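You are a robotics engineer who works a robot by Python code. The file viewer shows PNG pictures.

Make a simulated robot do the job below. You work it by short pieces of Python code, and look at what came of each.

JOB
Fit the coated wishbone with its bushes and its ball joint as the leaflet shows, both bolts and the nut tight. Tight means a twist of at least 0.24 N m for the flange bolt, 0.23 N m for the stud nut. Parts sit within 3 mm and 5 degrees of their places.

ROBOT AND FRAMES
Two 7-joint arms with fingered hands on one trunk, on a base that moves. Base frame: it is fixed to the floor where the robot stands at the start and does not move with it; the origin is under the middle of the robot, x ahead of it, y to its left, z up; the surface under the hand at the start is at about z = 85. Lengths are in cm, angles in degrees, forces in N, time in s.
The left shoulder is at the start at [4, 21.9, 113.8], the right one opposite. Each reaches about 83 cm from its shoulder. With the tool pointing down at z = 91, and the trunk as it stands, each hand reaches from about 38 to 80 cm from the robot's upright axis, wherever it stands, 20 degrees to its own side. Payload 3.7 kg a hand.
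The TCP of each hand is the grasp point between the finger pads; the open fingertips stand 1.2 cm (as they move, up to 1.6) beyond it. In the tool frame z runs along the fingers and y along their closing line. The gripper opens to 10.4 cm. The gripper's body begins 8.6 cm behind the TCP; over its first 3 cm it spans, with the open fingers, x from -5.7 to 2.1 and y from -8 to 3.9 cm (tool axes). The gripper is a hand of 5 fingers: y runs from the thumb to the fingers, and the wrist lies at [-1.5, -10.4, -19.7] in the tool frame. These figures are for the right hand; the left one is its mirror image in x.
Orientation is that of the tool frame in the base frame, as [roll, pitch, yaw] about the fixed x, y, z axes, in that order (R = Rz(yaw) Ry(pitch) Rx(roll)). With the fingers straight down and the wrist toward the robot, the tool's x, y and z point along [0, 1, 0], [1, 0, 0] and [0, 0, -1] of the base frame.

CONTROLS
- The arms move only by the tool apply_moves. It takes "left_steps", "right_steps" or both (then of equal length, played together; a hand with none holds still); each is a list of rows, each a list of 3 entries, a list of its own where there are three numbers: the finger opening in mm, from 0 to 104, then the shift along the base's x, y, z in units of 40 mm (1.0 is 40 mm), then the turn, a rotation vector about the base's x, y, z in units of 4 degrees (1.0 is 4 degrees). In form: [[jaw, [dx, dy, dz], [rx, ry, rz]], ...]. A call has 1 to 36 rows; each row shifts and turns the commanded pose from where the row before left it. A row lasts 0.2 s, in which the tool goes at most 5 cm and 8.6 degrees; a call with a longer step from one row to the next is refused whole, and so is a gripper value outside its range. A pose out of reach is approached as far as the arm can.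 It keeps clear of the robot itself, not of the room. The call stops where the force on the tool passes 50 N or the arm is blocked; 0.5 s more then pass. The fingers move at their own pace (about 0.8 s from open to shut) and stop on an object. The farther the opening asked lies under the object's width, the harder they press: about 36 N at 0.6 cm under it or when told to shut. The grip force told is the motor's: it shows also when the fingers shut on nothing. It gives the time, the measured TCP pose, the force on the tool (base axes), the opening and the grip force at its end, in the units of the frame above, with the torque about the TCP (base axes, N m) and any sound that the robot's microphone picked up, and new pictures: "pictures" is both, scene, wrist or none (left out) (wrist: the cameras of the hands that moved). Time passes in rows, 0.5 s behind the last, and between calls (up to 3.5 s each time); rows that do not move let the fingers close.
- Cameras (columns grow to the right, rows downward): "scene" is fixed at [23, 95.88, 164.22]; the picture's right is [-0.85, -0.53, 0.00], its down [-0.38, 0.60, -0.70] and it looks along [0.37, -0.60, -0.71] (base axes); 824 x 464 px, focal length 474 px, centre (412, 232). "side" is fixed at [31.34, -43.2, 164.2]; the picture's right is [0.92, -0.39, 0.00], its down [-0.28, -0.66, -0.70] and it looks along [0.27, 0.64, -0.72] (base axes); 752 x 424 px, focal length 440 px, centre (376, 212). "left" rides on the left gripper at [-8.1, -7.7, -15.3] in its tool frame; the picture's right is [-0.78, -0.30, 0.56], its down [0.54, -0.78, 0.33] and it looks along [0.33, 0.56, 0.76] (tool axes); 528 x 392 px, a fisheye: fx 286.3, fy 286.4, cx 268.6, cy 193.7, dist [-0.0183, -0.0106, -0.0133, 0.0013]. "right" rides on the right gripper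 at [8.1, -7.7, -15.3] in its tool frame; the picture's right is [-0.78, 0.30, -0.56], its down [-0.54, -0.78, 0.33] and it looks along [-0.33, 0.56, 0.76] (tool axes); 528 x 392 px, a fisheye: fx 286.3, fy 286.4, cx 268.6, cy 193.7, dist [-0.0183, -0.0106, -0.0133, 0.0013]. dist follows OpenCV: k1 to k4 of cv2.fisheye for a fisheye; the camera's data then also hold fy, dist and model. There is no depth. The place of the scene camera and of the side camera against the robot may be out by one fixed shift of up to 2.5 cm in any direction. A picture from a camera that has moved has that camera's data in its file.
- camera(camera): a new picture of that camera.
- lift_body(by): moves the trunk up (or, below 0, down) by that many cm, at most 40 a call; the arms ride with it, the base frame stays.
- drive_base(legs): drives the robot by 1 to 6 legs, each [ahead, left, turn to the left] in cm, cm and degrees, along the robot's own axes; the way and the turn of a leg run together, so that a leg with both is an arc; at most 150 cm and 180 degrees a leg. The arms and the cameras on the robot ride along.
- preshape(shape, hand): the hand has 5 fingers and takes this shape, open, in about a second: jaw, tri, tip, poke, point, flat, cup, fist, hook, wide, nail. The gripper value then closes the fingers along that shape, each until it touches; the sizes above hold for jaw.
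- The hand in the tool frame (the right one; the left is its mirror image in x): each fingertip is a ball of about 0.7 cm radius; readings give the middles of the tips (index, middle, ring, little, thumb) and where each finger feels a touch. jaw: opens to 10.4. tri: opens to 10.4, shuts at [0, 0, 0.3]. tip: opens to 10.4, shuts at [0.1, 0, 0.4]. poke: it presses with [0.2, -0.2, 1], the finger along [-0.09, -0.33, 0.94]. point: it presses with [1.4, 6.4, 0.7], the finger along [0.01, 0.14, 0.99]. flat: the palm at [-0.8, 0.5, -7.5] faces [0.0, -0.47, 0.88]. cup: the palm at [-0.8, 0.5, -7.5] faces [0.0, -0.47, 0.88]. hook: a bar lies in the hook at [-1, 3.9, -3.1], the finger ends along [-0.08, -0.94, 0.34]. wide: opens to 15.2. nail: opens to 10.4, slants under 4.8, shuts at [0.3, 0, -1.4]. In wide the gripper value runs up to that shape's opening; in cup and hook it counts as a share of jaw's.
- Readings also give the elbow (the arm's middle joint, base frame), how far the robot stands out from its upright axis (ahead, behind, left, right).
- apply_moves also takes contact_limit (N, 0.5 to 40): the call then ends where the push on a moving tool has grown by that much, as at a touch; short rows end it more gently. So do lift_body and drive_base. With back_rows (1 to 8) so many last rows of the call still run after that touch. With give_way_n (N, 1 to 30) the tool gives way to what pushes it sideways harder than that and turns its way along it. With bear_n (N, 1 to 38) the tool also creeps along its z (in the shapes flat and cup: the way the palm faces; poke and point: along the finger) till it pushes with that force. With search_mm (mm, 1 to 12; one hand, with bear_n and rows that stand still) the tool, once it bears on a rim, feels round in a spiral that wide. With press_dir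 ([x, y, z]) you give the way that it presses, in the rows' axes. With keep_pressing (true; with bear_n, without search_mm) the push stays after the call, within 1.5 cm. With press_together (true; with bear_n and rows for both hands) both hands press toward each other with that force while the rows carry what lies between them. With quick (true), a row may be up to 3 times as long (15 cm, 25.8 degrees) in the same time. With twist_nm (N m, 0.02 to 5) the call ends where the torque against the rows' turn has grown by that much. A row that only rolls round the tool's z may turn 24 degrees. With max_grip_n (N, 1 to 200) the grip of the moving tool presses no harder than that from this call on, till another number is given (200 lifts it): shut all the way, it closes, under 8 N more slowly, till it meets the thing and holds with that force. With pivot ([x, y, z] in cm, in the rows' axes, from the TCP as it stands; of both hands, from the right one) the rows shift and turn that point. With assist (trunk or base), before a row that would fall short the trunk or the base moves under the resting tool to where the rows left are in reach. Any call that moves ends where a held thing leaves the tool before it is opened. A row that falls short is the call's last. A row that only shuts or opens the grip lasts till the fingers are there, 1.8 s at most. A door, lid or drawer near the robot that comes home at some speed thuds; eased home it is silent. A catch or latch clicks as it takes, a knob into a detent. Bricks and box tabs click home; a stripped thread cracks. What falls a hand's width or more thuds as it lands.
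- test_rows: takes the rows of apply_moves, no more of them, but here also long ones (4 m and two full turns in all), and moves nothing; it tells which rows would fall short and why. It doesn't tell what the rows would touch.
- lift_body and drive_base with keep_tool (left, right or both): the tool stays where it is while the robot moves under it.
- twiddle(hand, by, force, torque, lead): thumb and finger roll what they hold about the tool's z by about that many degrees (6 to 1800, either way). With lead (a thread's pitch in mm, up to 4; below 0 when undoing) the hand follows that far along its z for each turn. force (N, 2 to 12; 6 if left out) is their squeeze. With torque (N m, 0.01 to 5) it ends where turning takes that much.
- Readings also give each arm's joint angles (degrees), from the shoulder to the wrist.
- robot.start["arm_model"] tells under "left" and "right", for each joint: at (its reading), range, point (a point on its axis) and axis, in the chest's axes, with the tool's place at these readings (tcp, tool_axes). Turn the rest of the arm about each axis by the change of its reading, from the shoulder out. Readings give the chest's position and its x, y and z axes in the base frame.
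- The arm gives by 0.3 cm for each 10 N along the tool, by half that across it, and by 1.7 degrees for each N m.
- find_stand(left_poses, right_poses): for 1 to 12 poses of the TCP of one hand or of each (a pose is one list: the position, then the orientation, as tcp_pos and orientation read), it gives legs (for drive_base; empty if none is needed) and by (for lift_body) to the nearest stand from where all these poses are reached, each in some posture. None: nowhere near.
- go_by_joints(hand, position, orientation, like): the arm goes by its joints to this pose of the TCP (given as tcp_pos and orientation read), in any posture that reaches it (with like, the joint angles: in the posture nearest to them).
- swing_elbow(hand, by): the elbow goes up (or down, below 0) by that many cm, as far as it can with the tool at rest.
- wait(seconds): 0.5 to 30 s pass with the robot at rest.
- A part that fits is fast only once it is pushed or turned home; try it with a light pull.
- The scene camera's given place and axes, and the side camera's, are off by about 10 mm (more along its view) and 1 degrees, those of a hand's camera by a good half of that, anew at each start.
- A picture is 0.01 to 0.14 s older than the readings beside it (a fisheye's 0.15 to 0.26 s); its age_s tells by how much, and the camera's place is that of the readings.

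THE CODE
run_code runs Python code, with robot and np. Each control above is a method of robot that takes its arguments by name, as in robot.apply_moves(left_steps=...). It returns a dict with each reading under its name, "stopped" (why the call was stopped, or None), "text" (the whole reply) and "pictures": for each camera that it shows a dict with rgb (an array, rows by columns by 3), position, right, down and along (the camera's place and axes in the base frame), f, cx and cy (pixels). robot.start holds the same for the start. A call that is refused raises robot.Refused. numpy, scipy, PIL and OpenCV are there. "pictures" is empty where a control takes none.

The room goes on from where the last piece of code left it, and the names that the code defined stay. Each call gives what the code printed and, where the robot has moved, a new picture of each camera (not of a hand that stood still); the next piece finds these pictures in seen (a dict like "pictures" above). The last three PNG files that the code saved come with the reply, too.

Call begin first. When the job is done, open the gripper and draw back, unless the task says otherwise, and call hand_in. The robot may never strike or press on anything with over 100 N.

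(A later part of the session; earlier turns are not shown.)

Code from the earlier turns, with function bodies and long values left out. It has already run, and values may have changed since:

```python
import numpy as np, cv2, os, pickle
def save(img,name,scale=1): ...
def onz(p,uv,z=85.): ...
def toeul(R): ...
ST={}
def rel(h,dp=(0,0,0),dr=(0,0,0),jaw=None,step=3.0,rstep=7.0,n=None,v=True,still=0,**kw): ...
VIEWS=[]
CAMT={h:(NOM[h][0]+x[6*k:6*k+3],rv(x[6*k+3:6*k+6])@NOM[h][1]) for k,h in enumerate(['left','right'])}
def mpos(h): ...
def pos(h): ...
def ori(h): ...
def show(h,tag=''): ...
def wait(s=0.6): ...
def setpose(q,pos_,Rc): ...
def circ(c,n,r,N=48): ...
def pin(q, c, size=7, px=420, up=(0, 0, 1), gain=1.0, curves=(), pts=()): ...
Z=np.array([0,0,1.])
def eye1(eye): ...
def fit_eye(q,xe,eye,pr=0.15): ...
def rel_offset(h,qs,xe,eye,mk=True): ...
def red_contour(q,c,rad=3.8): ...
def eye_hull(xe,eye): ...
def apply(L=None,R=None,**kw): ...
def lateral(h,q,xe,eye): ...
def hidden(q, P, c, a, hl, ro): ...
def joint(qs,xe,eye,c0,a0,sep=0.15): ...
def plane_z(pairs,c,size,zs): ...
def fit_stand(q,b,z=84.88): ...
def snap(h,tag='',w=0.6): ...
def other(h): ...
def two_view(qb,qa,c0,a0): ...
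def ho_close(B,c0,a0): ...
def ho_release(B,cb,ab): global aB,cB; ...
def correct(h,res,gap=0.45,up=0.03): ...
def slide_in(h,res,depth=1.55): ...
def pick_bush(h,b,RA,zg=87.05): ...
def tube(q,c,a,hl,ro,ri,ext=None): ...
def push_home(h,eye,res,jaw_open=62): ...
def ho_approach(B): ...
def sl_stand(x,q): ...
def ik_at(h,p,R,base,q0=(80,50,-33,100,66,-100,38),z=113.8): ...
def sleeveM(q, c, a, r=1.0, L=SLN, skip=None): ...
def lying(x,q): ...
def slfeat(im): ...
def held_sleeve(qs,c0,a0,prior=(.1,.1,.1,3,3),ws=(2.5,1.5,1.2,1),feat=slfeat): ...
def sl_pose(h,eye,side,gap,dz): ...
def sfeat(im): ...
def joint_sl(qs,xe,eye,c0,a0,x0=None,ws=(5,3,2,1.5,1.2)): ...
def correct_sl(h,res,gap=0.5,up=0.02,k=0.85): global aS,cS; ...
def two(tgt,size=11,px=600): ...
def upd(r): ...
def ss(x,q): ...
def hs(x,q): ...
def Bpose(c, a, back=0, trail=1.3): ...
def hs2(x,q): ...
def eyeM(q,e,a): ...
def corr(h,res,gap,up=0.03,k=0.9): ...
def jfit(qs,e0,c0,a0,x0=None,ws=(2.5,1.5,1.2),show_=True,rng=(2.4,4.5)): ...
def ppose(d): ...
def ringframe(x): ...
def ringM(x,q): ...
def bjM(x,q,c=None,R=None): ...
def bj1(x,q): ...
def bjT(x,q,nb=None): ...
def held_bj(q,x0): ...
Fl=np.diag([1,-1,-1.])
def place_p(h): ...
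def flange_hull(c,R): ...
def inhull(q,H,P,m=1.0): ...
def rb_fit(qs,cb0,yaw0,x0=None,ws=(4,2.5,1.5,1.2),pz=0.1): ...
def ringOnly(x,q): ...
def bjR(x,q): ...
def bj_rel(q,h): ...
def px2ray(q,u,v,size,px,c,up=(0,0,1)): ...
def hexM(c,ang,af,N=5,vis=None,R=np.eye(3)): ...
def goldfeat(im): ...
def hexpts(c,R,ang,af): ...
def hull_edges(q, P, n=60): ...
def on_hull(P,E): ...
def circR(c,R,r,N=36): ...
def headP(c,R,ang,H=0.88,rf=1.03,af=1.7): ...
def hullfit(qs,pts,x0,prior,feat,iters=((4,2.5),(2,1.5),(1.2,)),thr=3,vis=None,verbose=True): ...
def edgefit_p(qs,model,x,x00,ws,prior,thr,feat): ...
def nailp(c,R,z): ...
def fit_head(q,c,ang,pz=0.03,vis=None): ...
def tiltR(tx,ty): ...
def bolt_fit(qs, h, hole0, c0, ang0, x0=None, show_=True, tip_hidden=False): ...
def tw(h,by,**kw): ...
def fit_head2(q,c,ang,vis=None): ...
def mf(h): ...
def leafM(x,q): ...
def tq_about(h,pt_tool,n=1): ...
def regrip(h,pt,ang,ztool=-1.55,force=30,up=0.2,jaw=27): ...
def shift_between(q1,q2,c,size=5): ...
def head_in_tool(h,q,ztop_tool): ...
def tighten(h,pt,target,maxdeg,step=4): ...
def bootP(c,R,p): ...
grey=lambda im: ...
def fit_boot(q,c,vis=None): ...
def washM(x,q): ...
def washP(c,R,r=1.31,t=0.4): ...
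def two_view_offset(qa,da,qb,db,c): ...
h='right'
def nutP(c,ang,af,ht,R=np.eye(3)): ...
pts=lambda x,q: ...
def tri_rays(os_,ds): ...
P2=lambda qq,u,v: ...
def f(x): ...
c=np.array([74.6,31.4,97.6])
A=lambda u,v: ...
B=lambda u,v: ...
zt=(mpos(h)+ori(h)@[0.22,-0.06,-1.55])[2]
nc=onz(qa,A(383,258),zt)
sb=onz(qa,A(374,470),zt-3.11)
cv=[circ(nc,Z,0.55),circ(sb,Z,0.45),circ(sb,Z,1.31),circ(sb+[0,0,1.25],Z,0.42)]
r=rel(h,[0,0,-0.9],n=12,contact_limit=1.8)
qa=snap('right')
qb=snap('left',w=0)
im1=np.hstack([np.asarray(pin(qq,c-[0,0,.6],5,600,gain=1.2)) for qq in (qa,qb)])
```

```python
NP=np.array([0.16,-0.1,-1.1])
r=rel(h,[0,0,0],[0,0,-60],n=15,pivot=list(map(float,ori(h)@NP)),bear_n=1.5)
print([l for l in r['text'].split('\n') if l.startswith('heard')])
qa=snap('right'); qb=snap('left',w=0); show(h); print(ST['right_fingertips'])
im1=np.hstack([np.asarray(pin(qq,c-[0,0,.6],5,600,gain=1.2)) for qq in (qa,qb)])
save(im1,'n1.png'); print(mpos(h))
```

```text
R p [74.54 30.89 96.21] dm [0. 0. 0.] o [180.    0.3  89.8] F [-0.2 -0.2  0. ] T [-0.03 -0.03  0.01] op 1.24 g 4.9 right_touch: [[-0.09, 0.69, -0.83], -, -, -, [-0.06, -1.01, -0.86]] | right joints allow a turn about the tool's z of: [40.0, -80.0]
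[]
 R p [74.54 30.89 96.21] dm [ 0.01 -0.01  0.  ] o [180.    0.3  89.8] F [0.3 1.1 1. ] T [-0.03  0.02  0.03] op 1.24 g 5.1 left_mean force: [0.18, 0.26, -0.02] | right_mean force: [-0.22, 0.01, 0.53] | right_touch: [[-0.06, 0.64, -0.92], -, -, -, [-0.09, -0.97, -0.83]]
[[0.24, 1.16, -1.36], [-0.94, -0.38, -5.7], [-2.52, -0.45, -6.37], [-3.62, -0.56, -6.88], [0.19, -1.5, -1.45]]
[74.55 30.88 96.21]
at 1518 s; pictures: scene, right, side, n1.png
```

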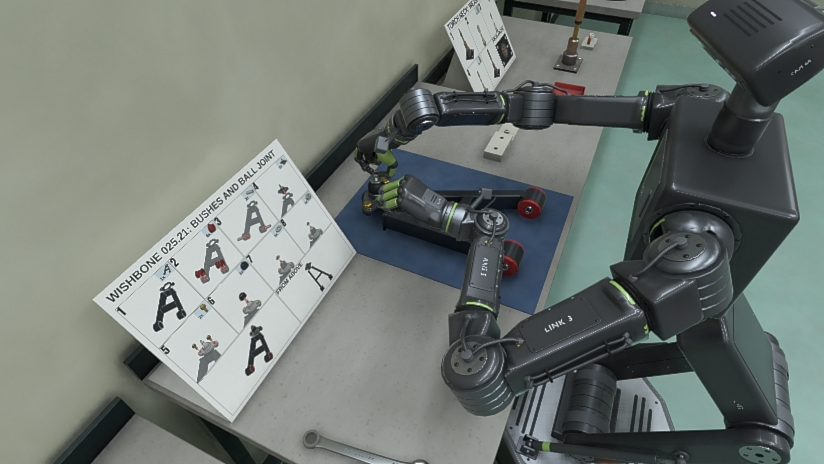

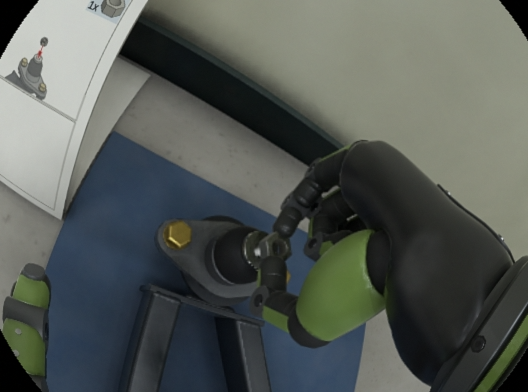

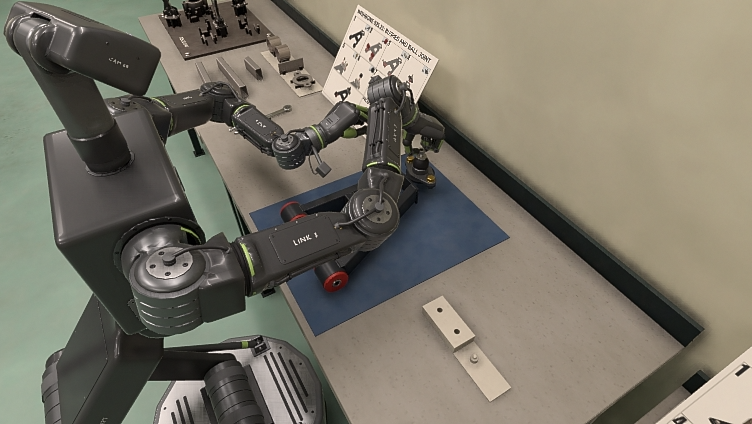

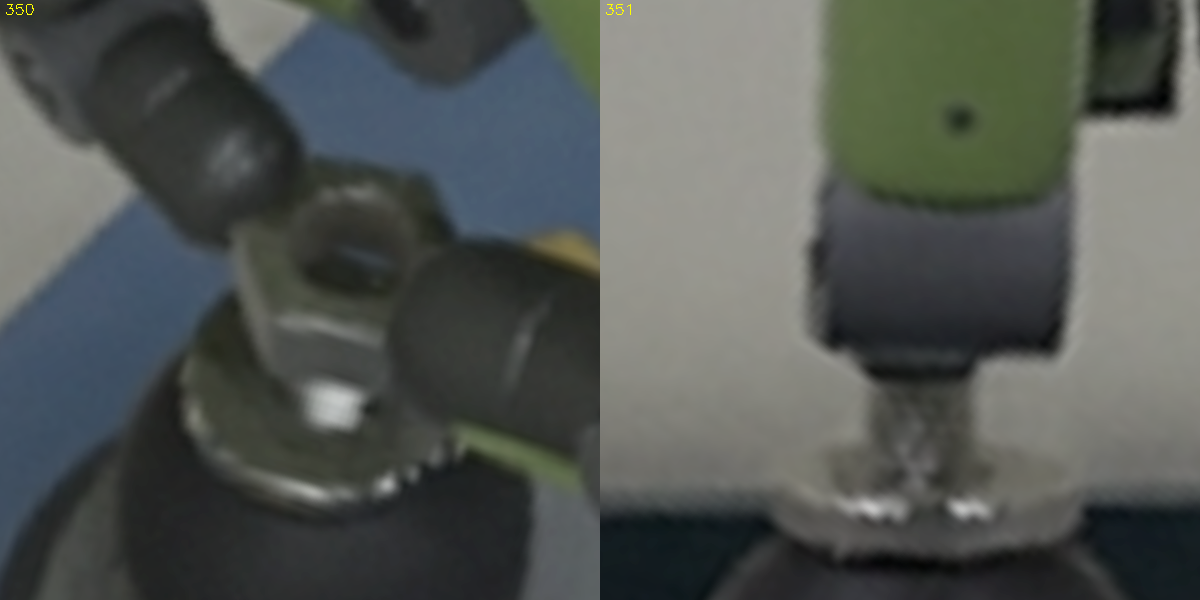

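```python
r=rel(h,[0,0,0.3],n=4,contact_limit=2,still=1)
print(r['stopped'])
qa=snap('right'); qb=snap('left',w=0); show(h); print(ST['right_fingertips'])
im1=np.hstack([np.asarray(pin(qq,c-[0,0,.6],5,600,gain=1.2)) for qq in (qa,qb)])
save(im1,'n1.png'); print(mpos(h))
```

```text
R p [74.62 31.   96.43] dm [ 0.08  0.11 -0.08] o [180.    0.3  89.9] F [ 0.  -0.3 -0.5] T [ 0.04  0.02 -0.01] op 1.23 g 5.4 right_touch: [[-0.05, 0.72, -0.89], -, -, -, [-0.13, -0.97, -0.93]] | right joints allow a turn about the tool's z of: [40.0, -80.0]
None
 R p [74.62 31.   96.43] dm [ 0.08  0.11 -0.09] o [180.    0.3  89.9] F [-0.3  0.4  0. ] T [0.04 0.01 0.04] op 1.23 g 5.1 left_mean force: [0.05, 0.05, -0.01] | right_mean force: [0.2, -0.19, -0.06] | right_touch: [[-0.09, 0.74, -0.88], -, -, -, [-0.08, -1.03, -0.88]]
[[0.24, 1.16, -1.36], [-0.94, -0.38, -5.7], [-2.52, -0.45, -6.37], [-3.62, -0.56, -6.88], [0.19, -1.5, -1.45]]
[74.7  31.11 96.34]
at 1519 s; pictures: scene, side, n1.png
```

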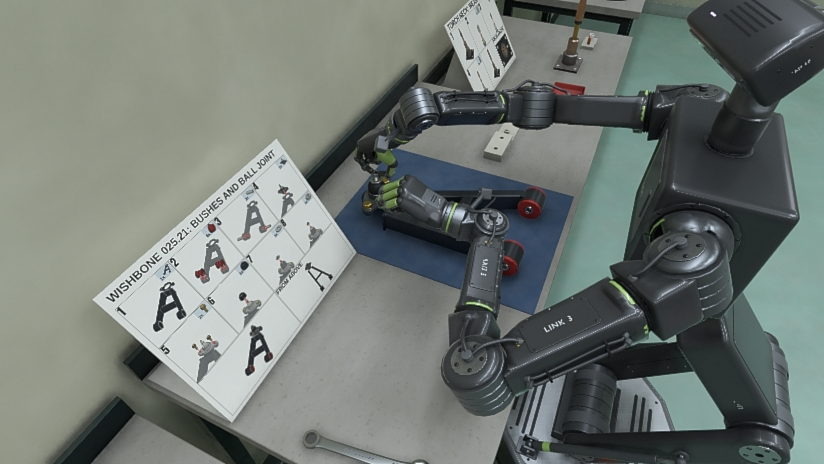

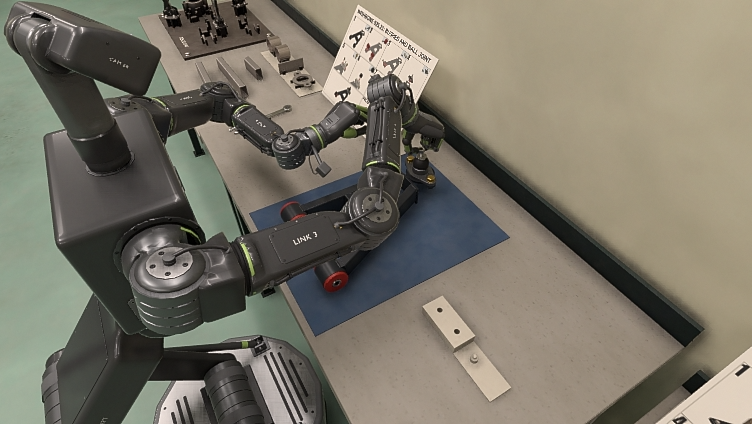

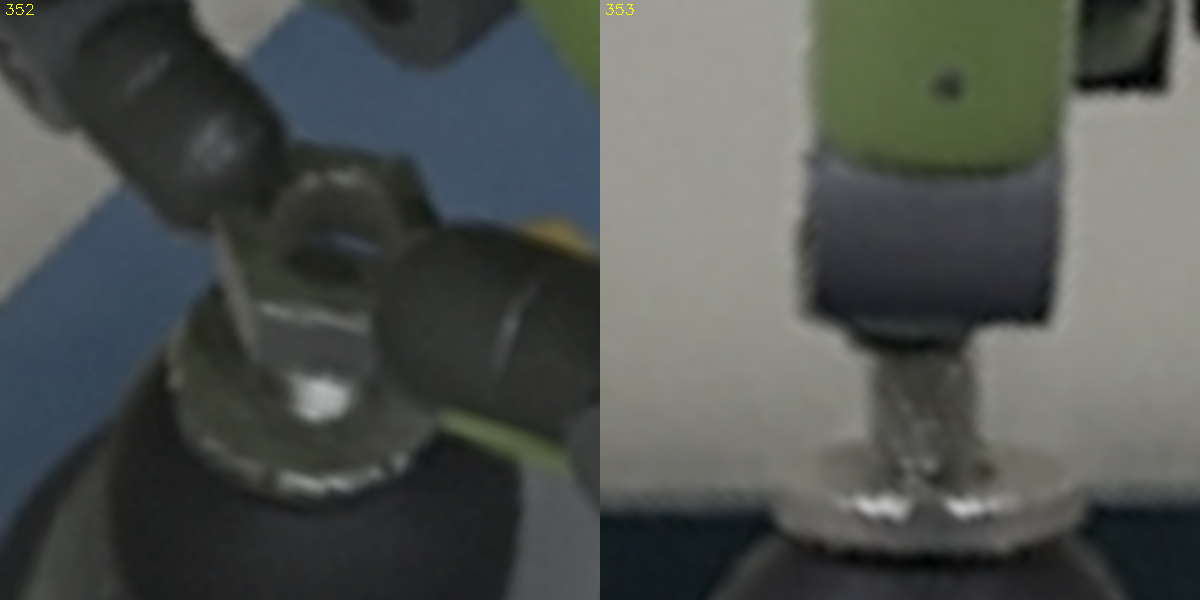

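```python
rel(h,[0,0,0.5],n=3,v=False)
rel(h,[0,0,0],[0,0,60],n=12,pivot=list(map(float,ori(h)@NP)),still=1)
qa=snap('right'); qb=snap('left',w=0); show(h); print(ST['right_fingertips'])
im1=np.hstack([np.asarray(pin(qq,c-[0,0,.2],4,800,gain=1.3)) for qq in (qa,qb)])
save(im1,'n1.png'); print(mpos(h))
ims=[]
for i in (344,346,348,350,352,qa['i']):
    qq=VIEWS[i]; qf=setpose(qq,Fl@CAMT[h][0],Fl@CAMT[h][1])
    ims.append(np.asarray(pin(qf,Fl@np.array([0.2,-0.1,-1.2]),3.2,600,gain=1.4)))
save(np.vstack([np.hstack(ims[:3]),np.hstack(ims[3:])]),'n2.png')
```

```text
R p [74.73 31.1  96.96] dm [ 0.   -0.05 -0.05] o [-180.     0.2  150. ] F [ 0.9  0.2 -0.6] T [0.01 0.02 0.02] op 1.14 g 5.0 right_touch: [[-0.1, 0.78, -0.95], -, -, -, [-0.16, -0.88, -0.84]] | right joints allow a turn about the tool's z of: [100.0, -20.0]
 R p [74.73 31.1  96.96] dm [ 0.03 -0.01 -0.09] o [-180.     0.2  150. ] F [ 0.4 -0.3 -0.5] T [-0.02  0.01  0.02] op 1.14 g 5.9 left_mean force: [-0.02, 0.0, -0.07] | right_mean force: [0.16, 0.1, 0.05] | right_touch: [[-0.1, 0.72, -0.91], -, -, -, [-0.21, -0.96, -0.83]]
[[0.36, 1.23, -1.25], [-0.94, -0.38, -5.7], [-2.52, -0.45, -6.37], [-3.62, -0.56, -6.88], [0.19, -1.5, -1.45]]
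[74.76 31.09 96.87]
at 1524 s; pictures: scene, right, side, n1.png, n2.png
```

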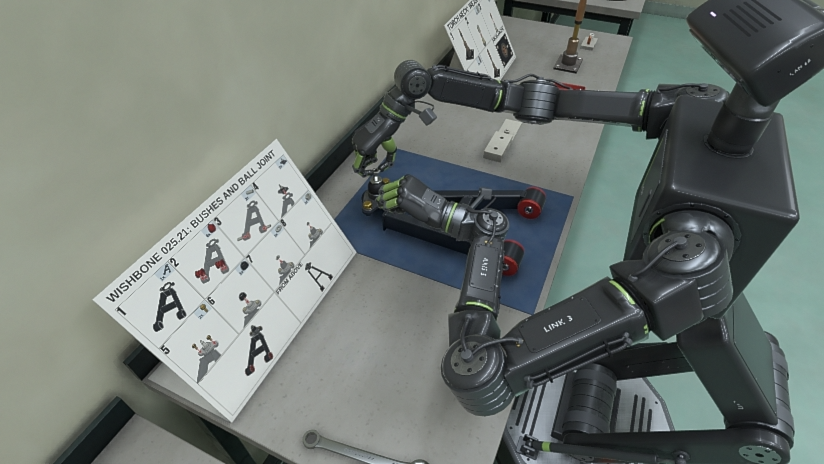

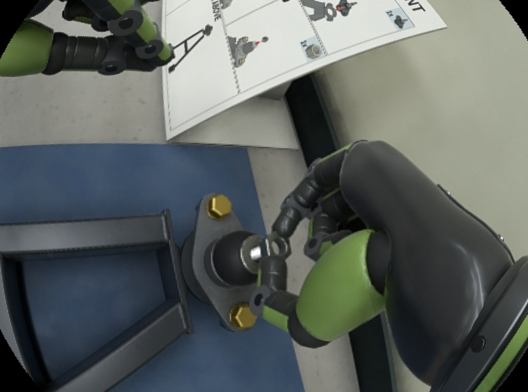

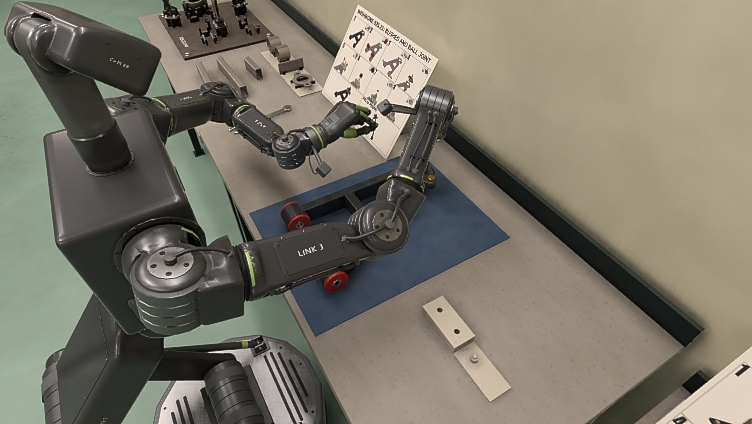

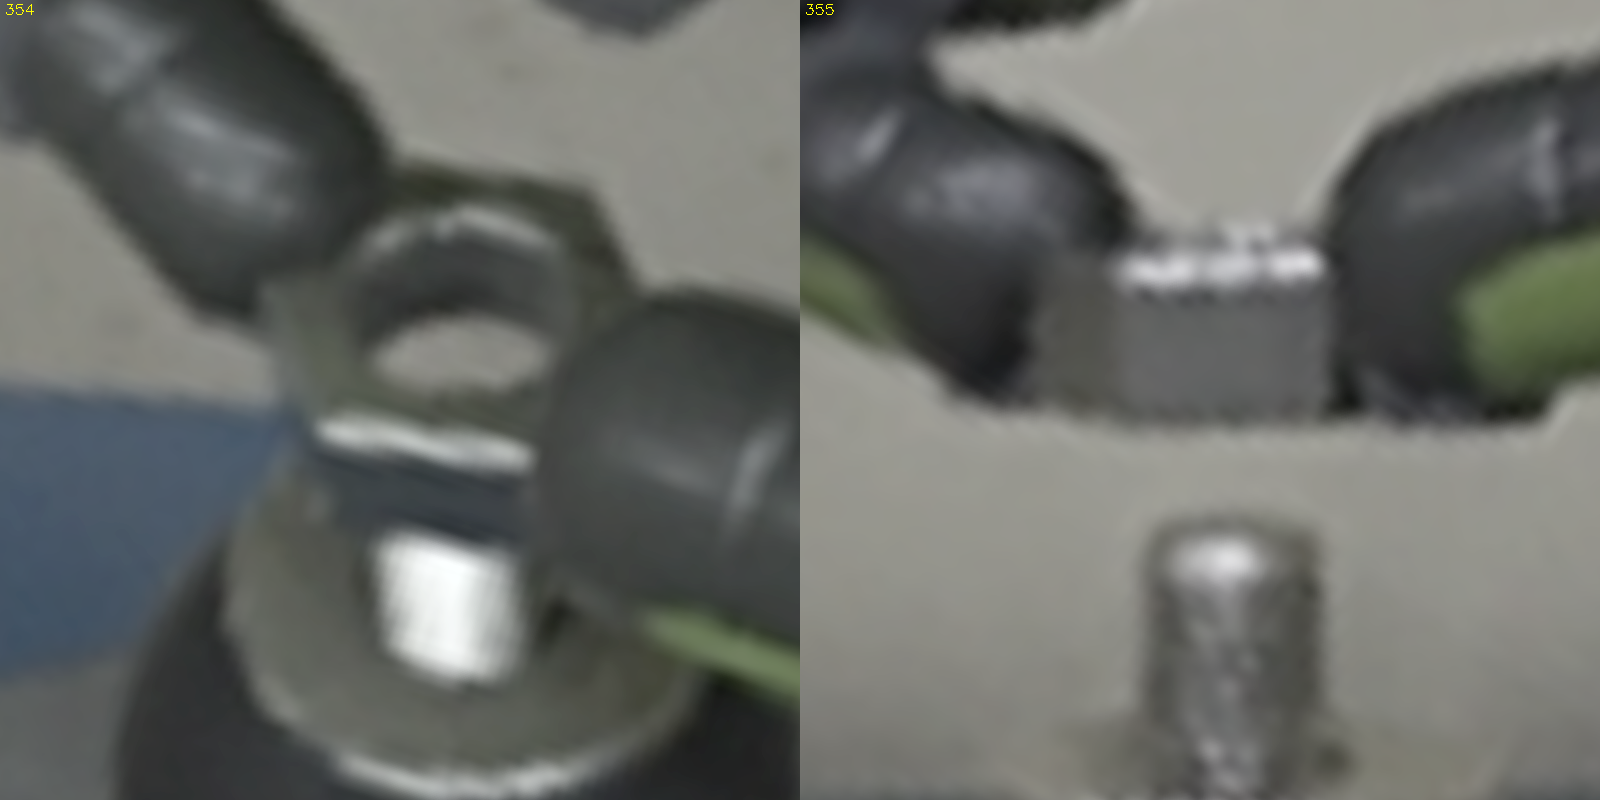

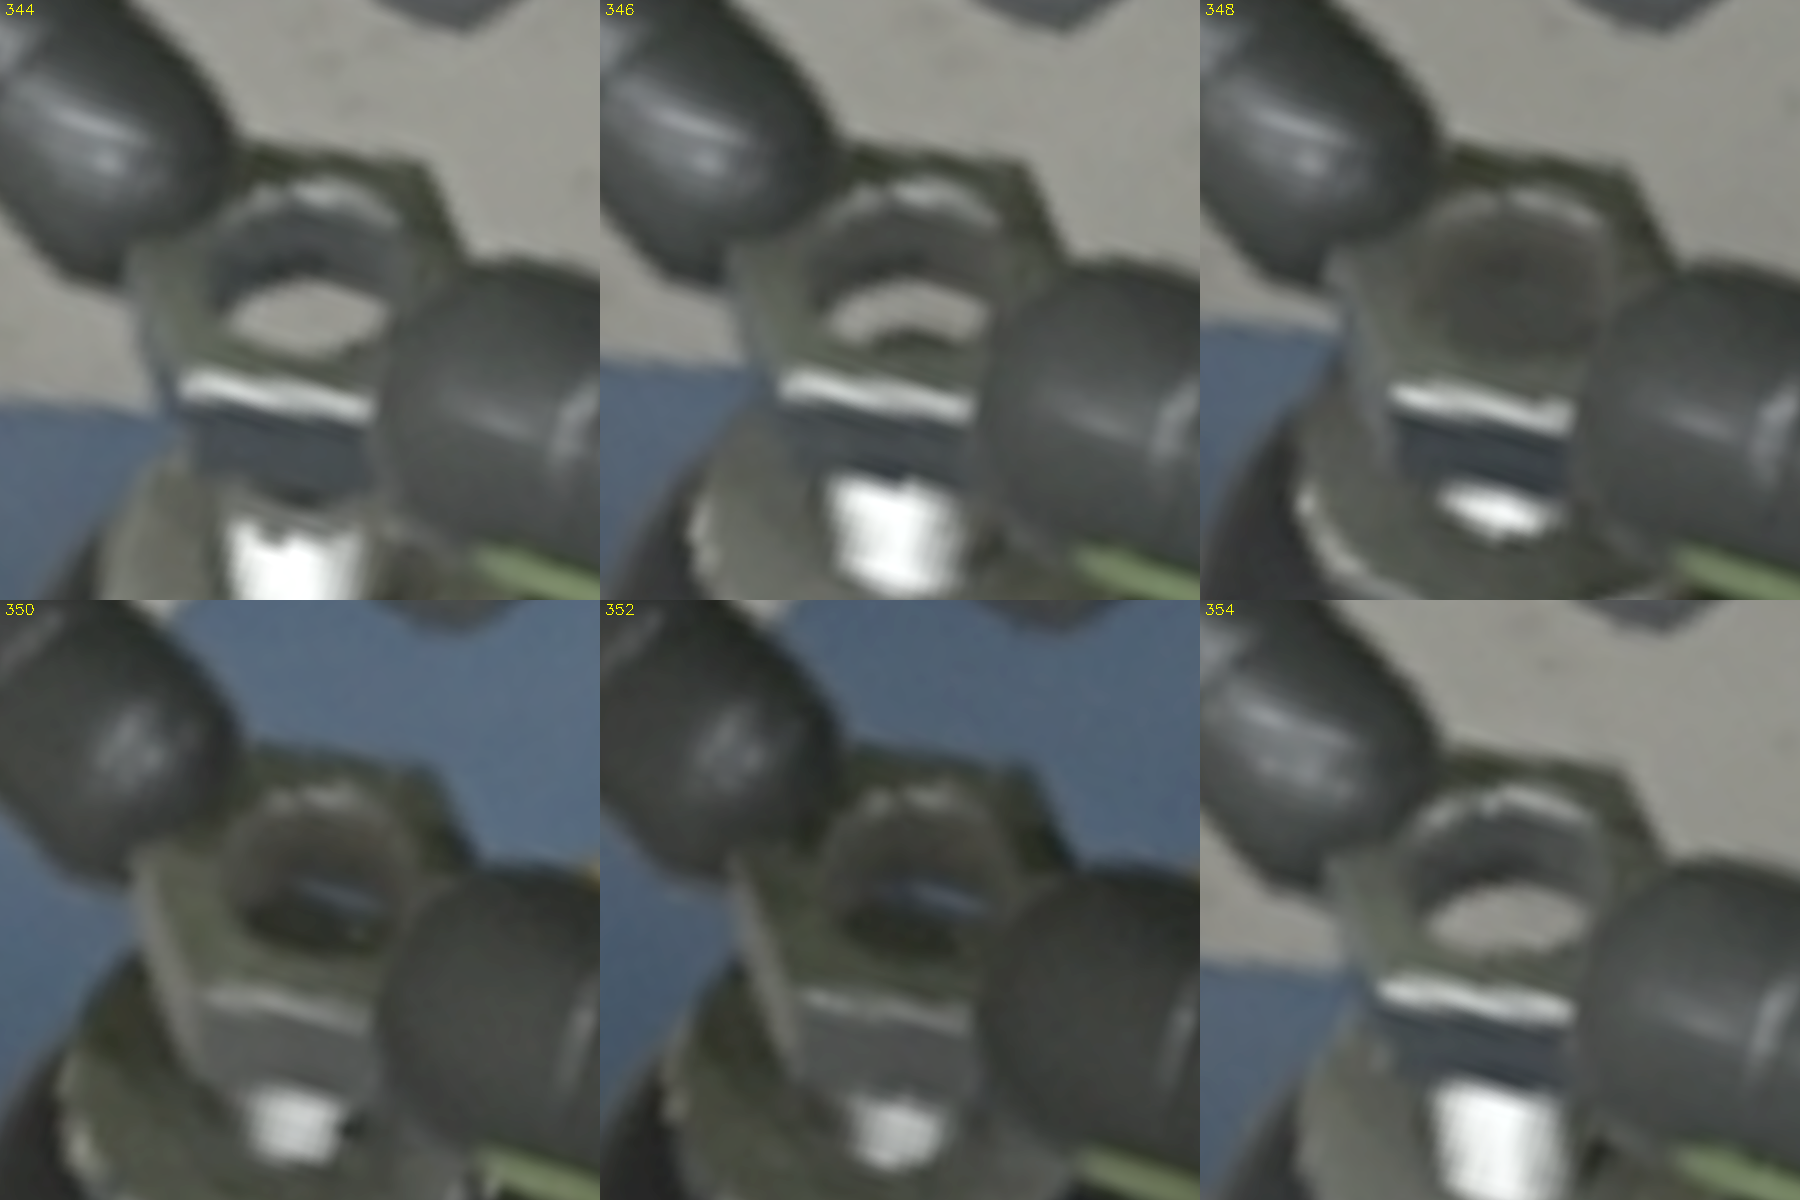

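```python
rel(h,[0.05,-0.06,-0.35],n=4,contact_limit=1.8,still=1)
def look2(cz=97.0,size=4,px=800,name='n1.png',gain=1.3):
    qa=snap('right'); qb=snap('left',w=0); cc_=np.array([74.6,31.2,cz])
    save(np.hstack([np.asarray(pin(qq,cc_,size,px,gain=gain)) for qq in (qa,qb)]),name); return qa,qb
qa,qb=look2(); show(h); print(mpos(h))
```

```text
R p [74.78 31.07 96.59] dm [ 0.02  0.11 -0.06] o [-180.     0.1  149.9] F [-0.2 -0.8  0.3] T [ 0.01 -0.02  0.01] op 1.07 g 4.2 right_touch: [[-0.06, 0.79, -0.85], -, -, -, [-0.14, -0.97, -0.83]] | right joints allow a turn about the tool's z of: [100.0, -20.0]
 R p [74.78 31.07 96.59] dm [-0.02  0.14 -0.03] o [-180.     0.1  149.9] F [ 0.  -0.2 -0.5] T [-0.05  0.   -0.02] op 1.07 g 4.7 left_mean force: [-0.2, -0.09, -0.27] | right_mean force: [0.01, -0.1, 0.03] | right_touch: [[-0.15, 0.83, -0.88], -, -, -, [-0.15, -0.86, -0.8]]
[74.76 31.21 96.56]
at 1526 s; pictures: scene, right, side, n1.png
```

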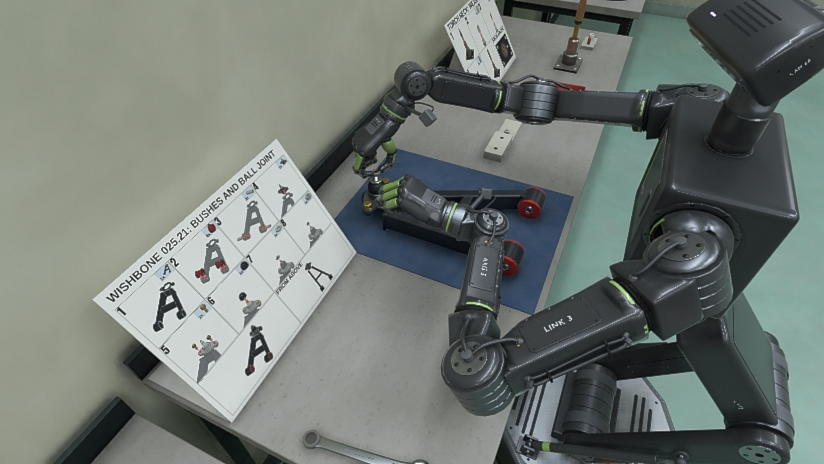

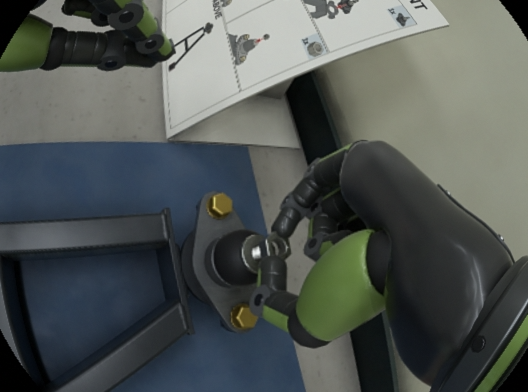

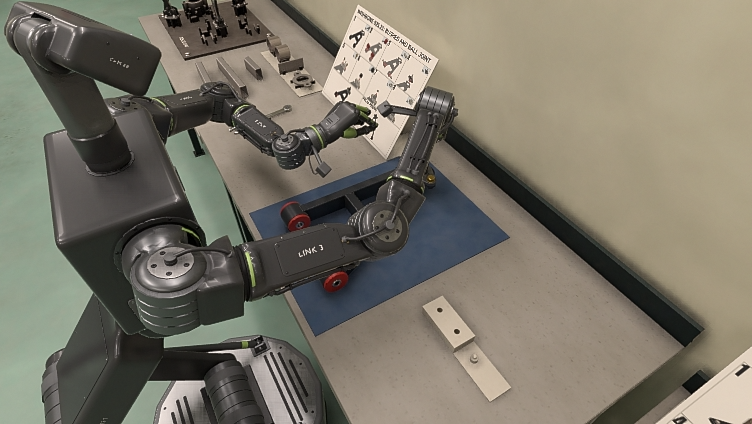

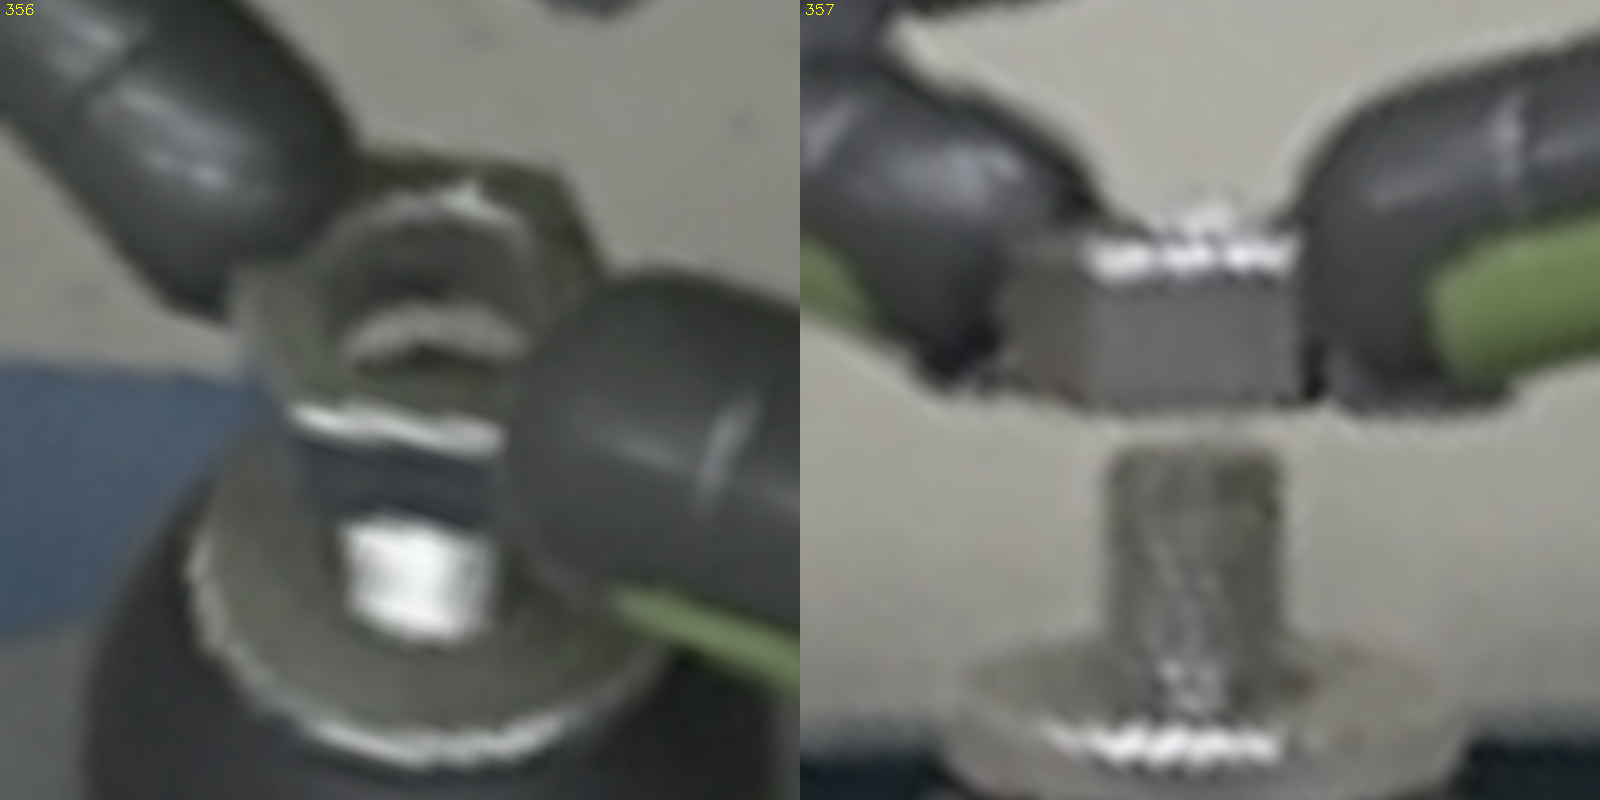

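```python
def stepf(dp=(0,0,0),dr=(0,0,0),pivot=None,w=1.0):
    kw={} if pivot is None else dict(pivot=list(map(float,ori(h)@pivot)))
    r=rel(h,dp,dr,n=2,v=False,**kw); hd=[l for l in r['text'].split('\n') if l.startswith('heard')]
    wait(w); F=np.array(mf(h))
    print('p',pos(h),'m',mpos(h),'yaw %.1f'%(toeul(ori(h))[2]-90),'F',F,'op',ST[h+'_opening'],'touch',ST.get(h+'_touch'),hd); return F
for k in range(8):
    F=stepf([0,0,-0.08])
    if F[2]>1.8 or np.linalg.norm(F[:2])>2: break
qa,qb=look2()
```

```text
p [74.77 31.08 96.51] m [74.69 31.14 96.51] yaw 59.9 F [ 0.07  0.25 -0.23] op 1.07 touch [[-0.17, 0.82, -0.8], None, None, None, [-0.14, -0.93, -0.8]] []
p [74.75 31.09 96.44] m [74.69 31.14 96.51] yaw 59.9 F [ 0.09 -0.11  0.04] op 1.13 touch [[-0.08, 0.73, -0.9], None, None, None, [-0.11, -1.05, -0.91]] []
p [74.76 31.1  96.36] m [74.78 31.16 96.36] yaw 59.9 F [-0.11 -0.13 -0.04] op 1.13 touch [[-0.05, 0.73, -0.87], None, None, None, [-0.11, -1.04, -0.88]] []
p [74.77 31.08 96.29] m [74.84 31.   96.34] yaw 59.9 F [-0.08  0.12 -0.52] op 1.13 touch [[-0.15, 0.69, -0.95], None, None, None, [-0.09, -1.03, -0.84]] []
p [74.77 31.07 96.22] m [74.74 31.   96.25] yaw 59.9 F [-0.32  0.3   1.91] op 1.12 touch [[-0.11, 0.64, -0.82], None, None, None, [-0.08, -0.99, -0.86]] []
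at 1534 s; pictures: scene, right, side, n1.png
```

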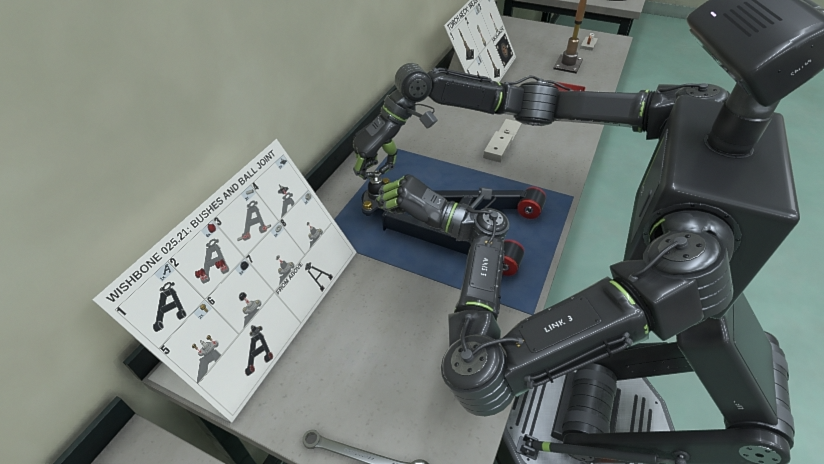

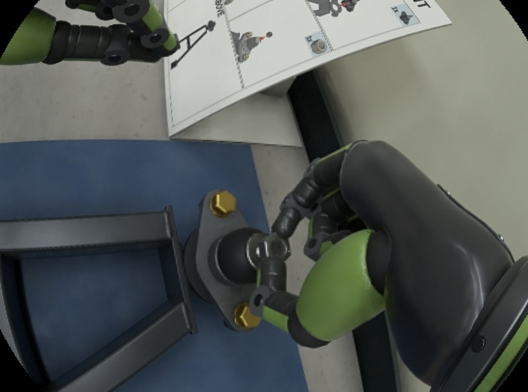

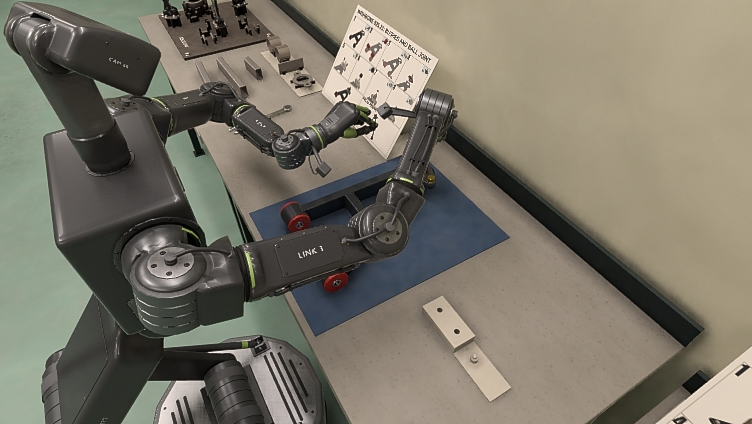

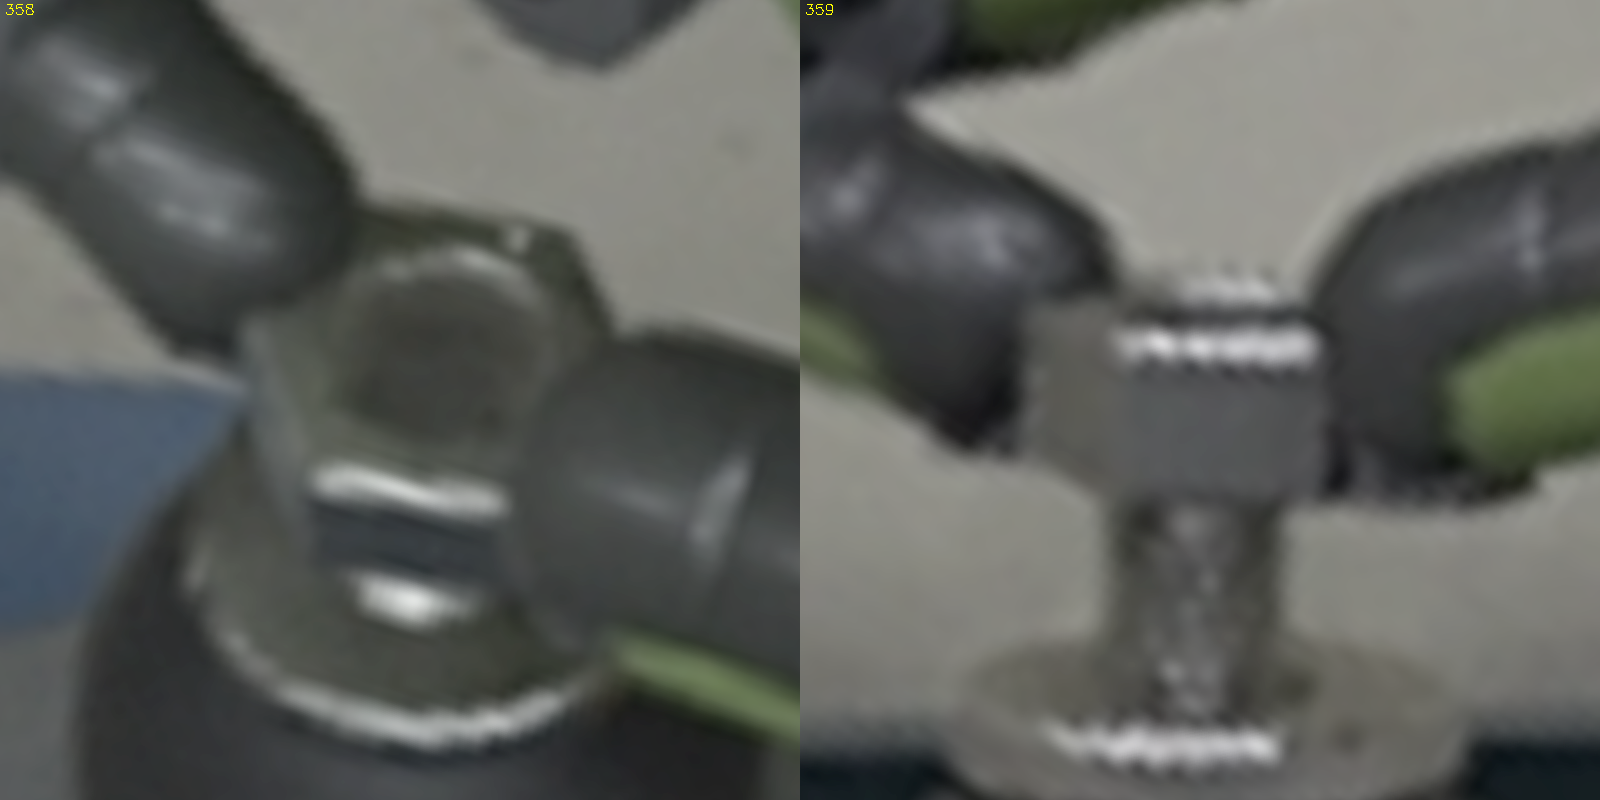

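```python
F=stepf([0,0.07,0]); 
F=stepf([0,0.05,0])
qa,qb=look2()
```

```text
p [74.77 31.12 96.23] m [74.74 31.21 96.18] yaw 59.9 F [ 0.15 -0.26  1.25] op 1.07 touch [[0.04, 0.67, -0.74], None, None, None, [-0.11, -1.04, -0.74]] []
p [74.75 31.19 96.23] m [74.67 31.31 96.26] yaw 59.9 F [0.01 0.04 0.51] op 1.06 touch [[-0.1, 0.77, -0.92], None, None, None, [0.0, -0.91, -0.87]] []
at 1538 s; pictures: scene, side, n1.png
```

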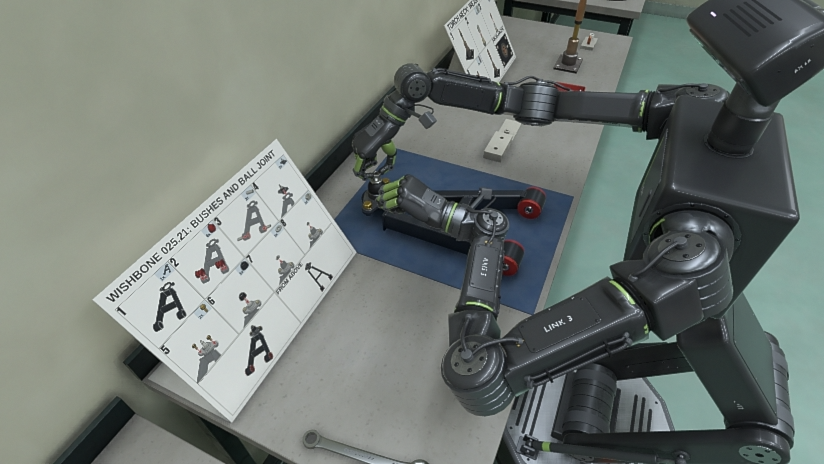

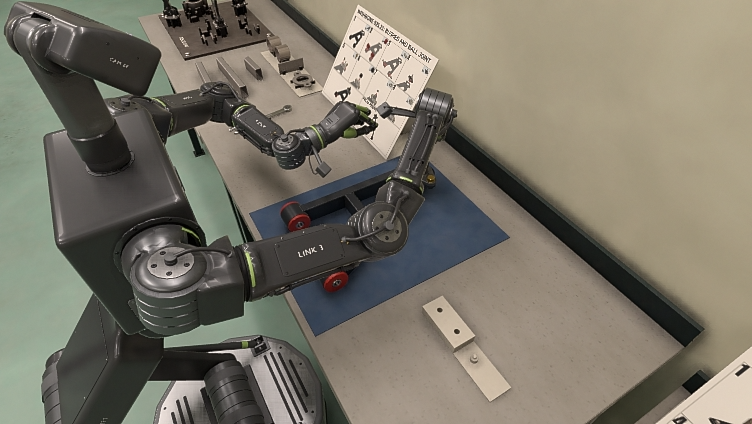

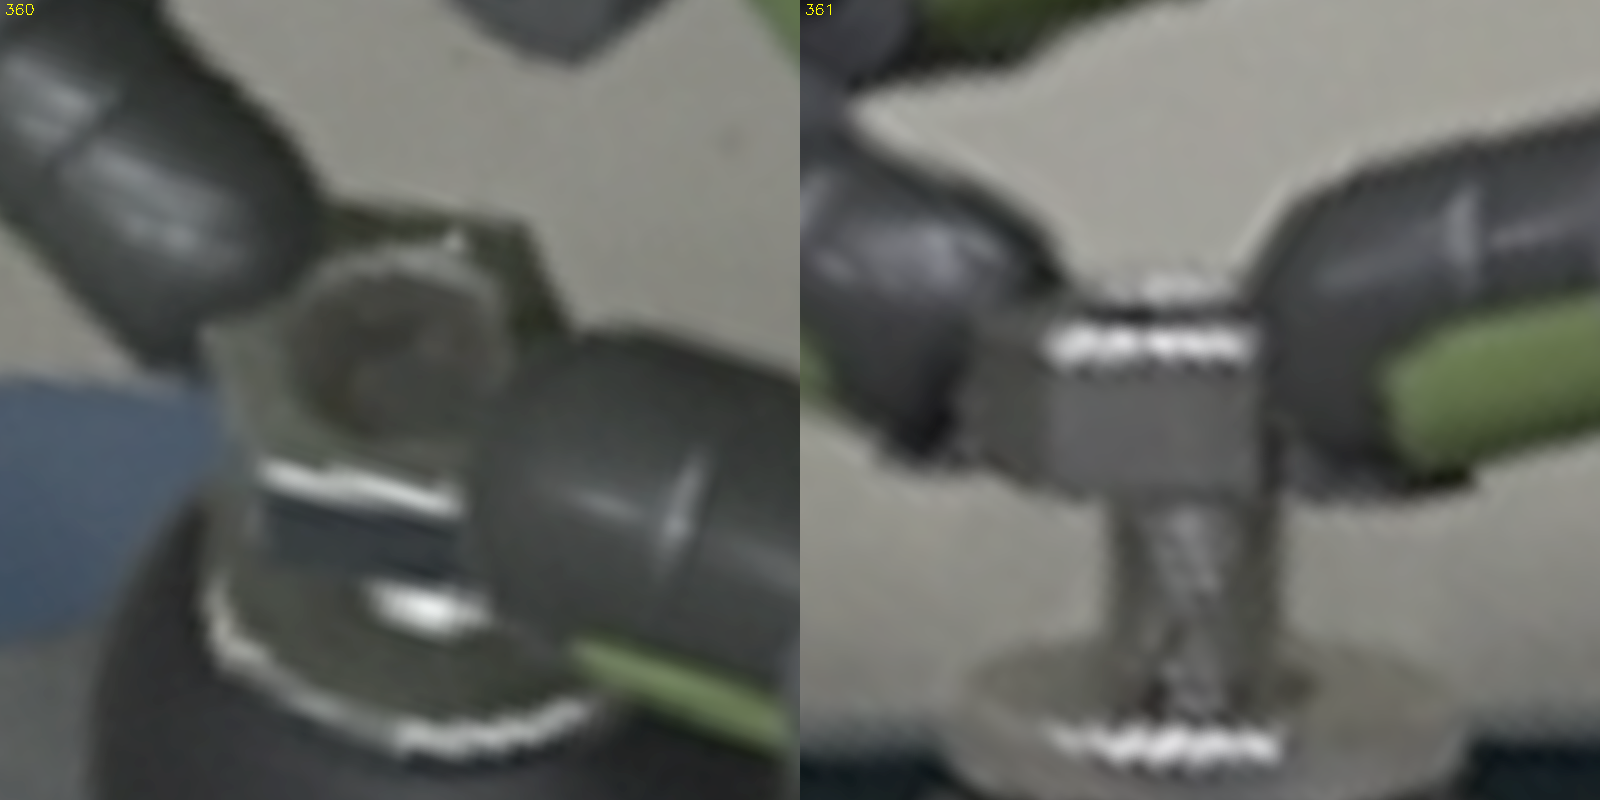

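```python
TG=np.array([74.78,31.14])
def settle(TG,tol=0.045,N=12,fz=(0.6,3.0)):
    for k in range(N):
        e=TG-mpos(h)[:2]; F=np.array(mf(h))
        if np.linalg.norm(e)<tol and F[2]>fz[0]: return True
        d=0.6*(TG-pos(h)[:2])+0.15*e
        dz=-0.03 if F[2]<fz[0]+0.4 else (0.03 if F[2]>fz[1] else 0)
        F=stepf([d[0],d[1],dz])
        if np.linalg.norm(F[:2])>2.5: print('side force'); return False
    return False
print(settle(TG))
qa,qb=look2()
```

```text
p [74.79 31.14 96.19] m [74.82 31.17 96.1 ] yaw 59.9 F [ 0.23  0.39 -0.13] op 1.02 touch [[0.21, 0.66, -1.09], None, None, None, [0.07, -0.94, -1.14]] []
p [74.78 31.14 96.15] m [74.81 31.17 96.1 ] yaw 59.9 F [-0.18 -0.14 -0.12] op 1.02 touch [[0.21, 0.7, -1.06], None, None, None, [0.08, -0.88, -1.13]] []
p [74.78 31.14 96.12] m [74.77 31.18 96.09] yaw 59.9 F [0.46 0.29 0.56] op 1.03 touch [[0.15, 0.67, -1.12], None, None, None, [0.05, -0.98, -1.11]] []
p [74.78 31.14 96.09] m [74.76 31.18 96.09] yaw 59.9 F [0.28 0.53 0.32] op 1.03 touch [[0.19, 0.68, -1.09], None, None, None, [0.06, -0.89, -1.12]] []
p [74.8  31.14 96.05] m [74.87 31.15 96.03] yaw 59.9 F [ 0.14 -0.2   0.07] op 1.03 touch [[0.17, 0.73, -1.07], None, None, None, [0.06, -0.88, -1.15]] []
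p [74.79 31.14 96.03] m [74.83 31.15 96.01] yaw 59.9 F [ 0.46 -0.04  0.07] op 1.03 touch [[0.34, 0.74, -1.11], None, None, None, [0.17, -0.98, -1.29]] []
p [74.78 31.14 96.  ] m [74.82 31.15 96.01] yaw 59.9 F [ 0.39 -0.05  0.37] op 1.03 touch [[0.32, 0.76, -1.25], None, None, None, [0.14, -1.0, -1.27]] []
p [74.78 31.14 95.97] m [74.82 31.15 96.01] yaw 59.9 F [ 0.66 -0.02  0.34] op 1.03 touch [[0.26, 0.7, -1.13], None, None, None, [0.23, -1.06, -1.31]] []
p [74.78 31.14 95.96] m [74.82 31.15 96.01] yaw 59.9 F [ 0.54  0.03 -0.02] op 1.03 touch [[0.39, 0.7, -1.17], None, None, None, [0.29, -1.01, -1.31]] []
p [74.78 31.13 95.94] m [74.75 31.1  96.01] yaw 59.9 F [0.75 0.2  0.56] op 0.94 touch [[0.3, 0.83, -1.33], None, None, None, [0.18, -0.89, -1.24]] []
p [74.78 31.16 95.91] m [74.78 31.25 95.92] yaw 59.9 F [ 0.91 -0.28  0.29] op 0.88 touch [[0.46, 0.73, -1.19], None, None, None, [0.26, -0.87, -1.29]] []
p [74.78 31.15 95.89] m [74.77 31.24 95.91] yaw 59.9 F [1.72 0.08 0.39] op 0.89 touch [[0.41, 0.8, -1.24], None, None, None, [0.25, -0.93, -1.24]] []
False
at 1557 s; pictures: scene, side, n1.png
```

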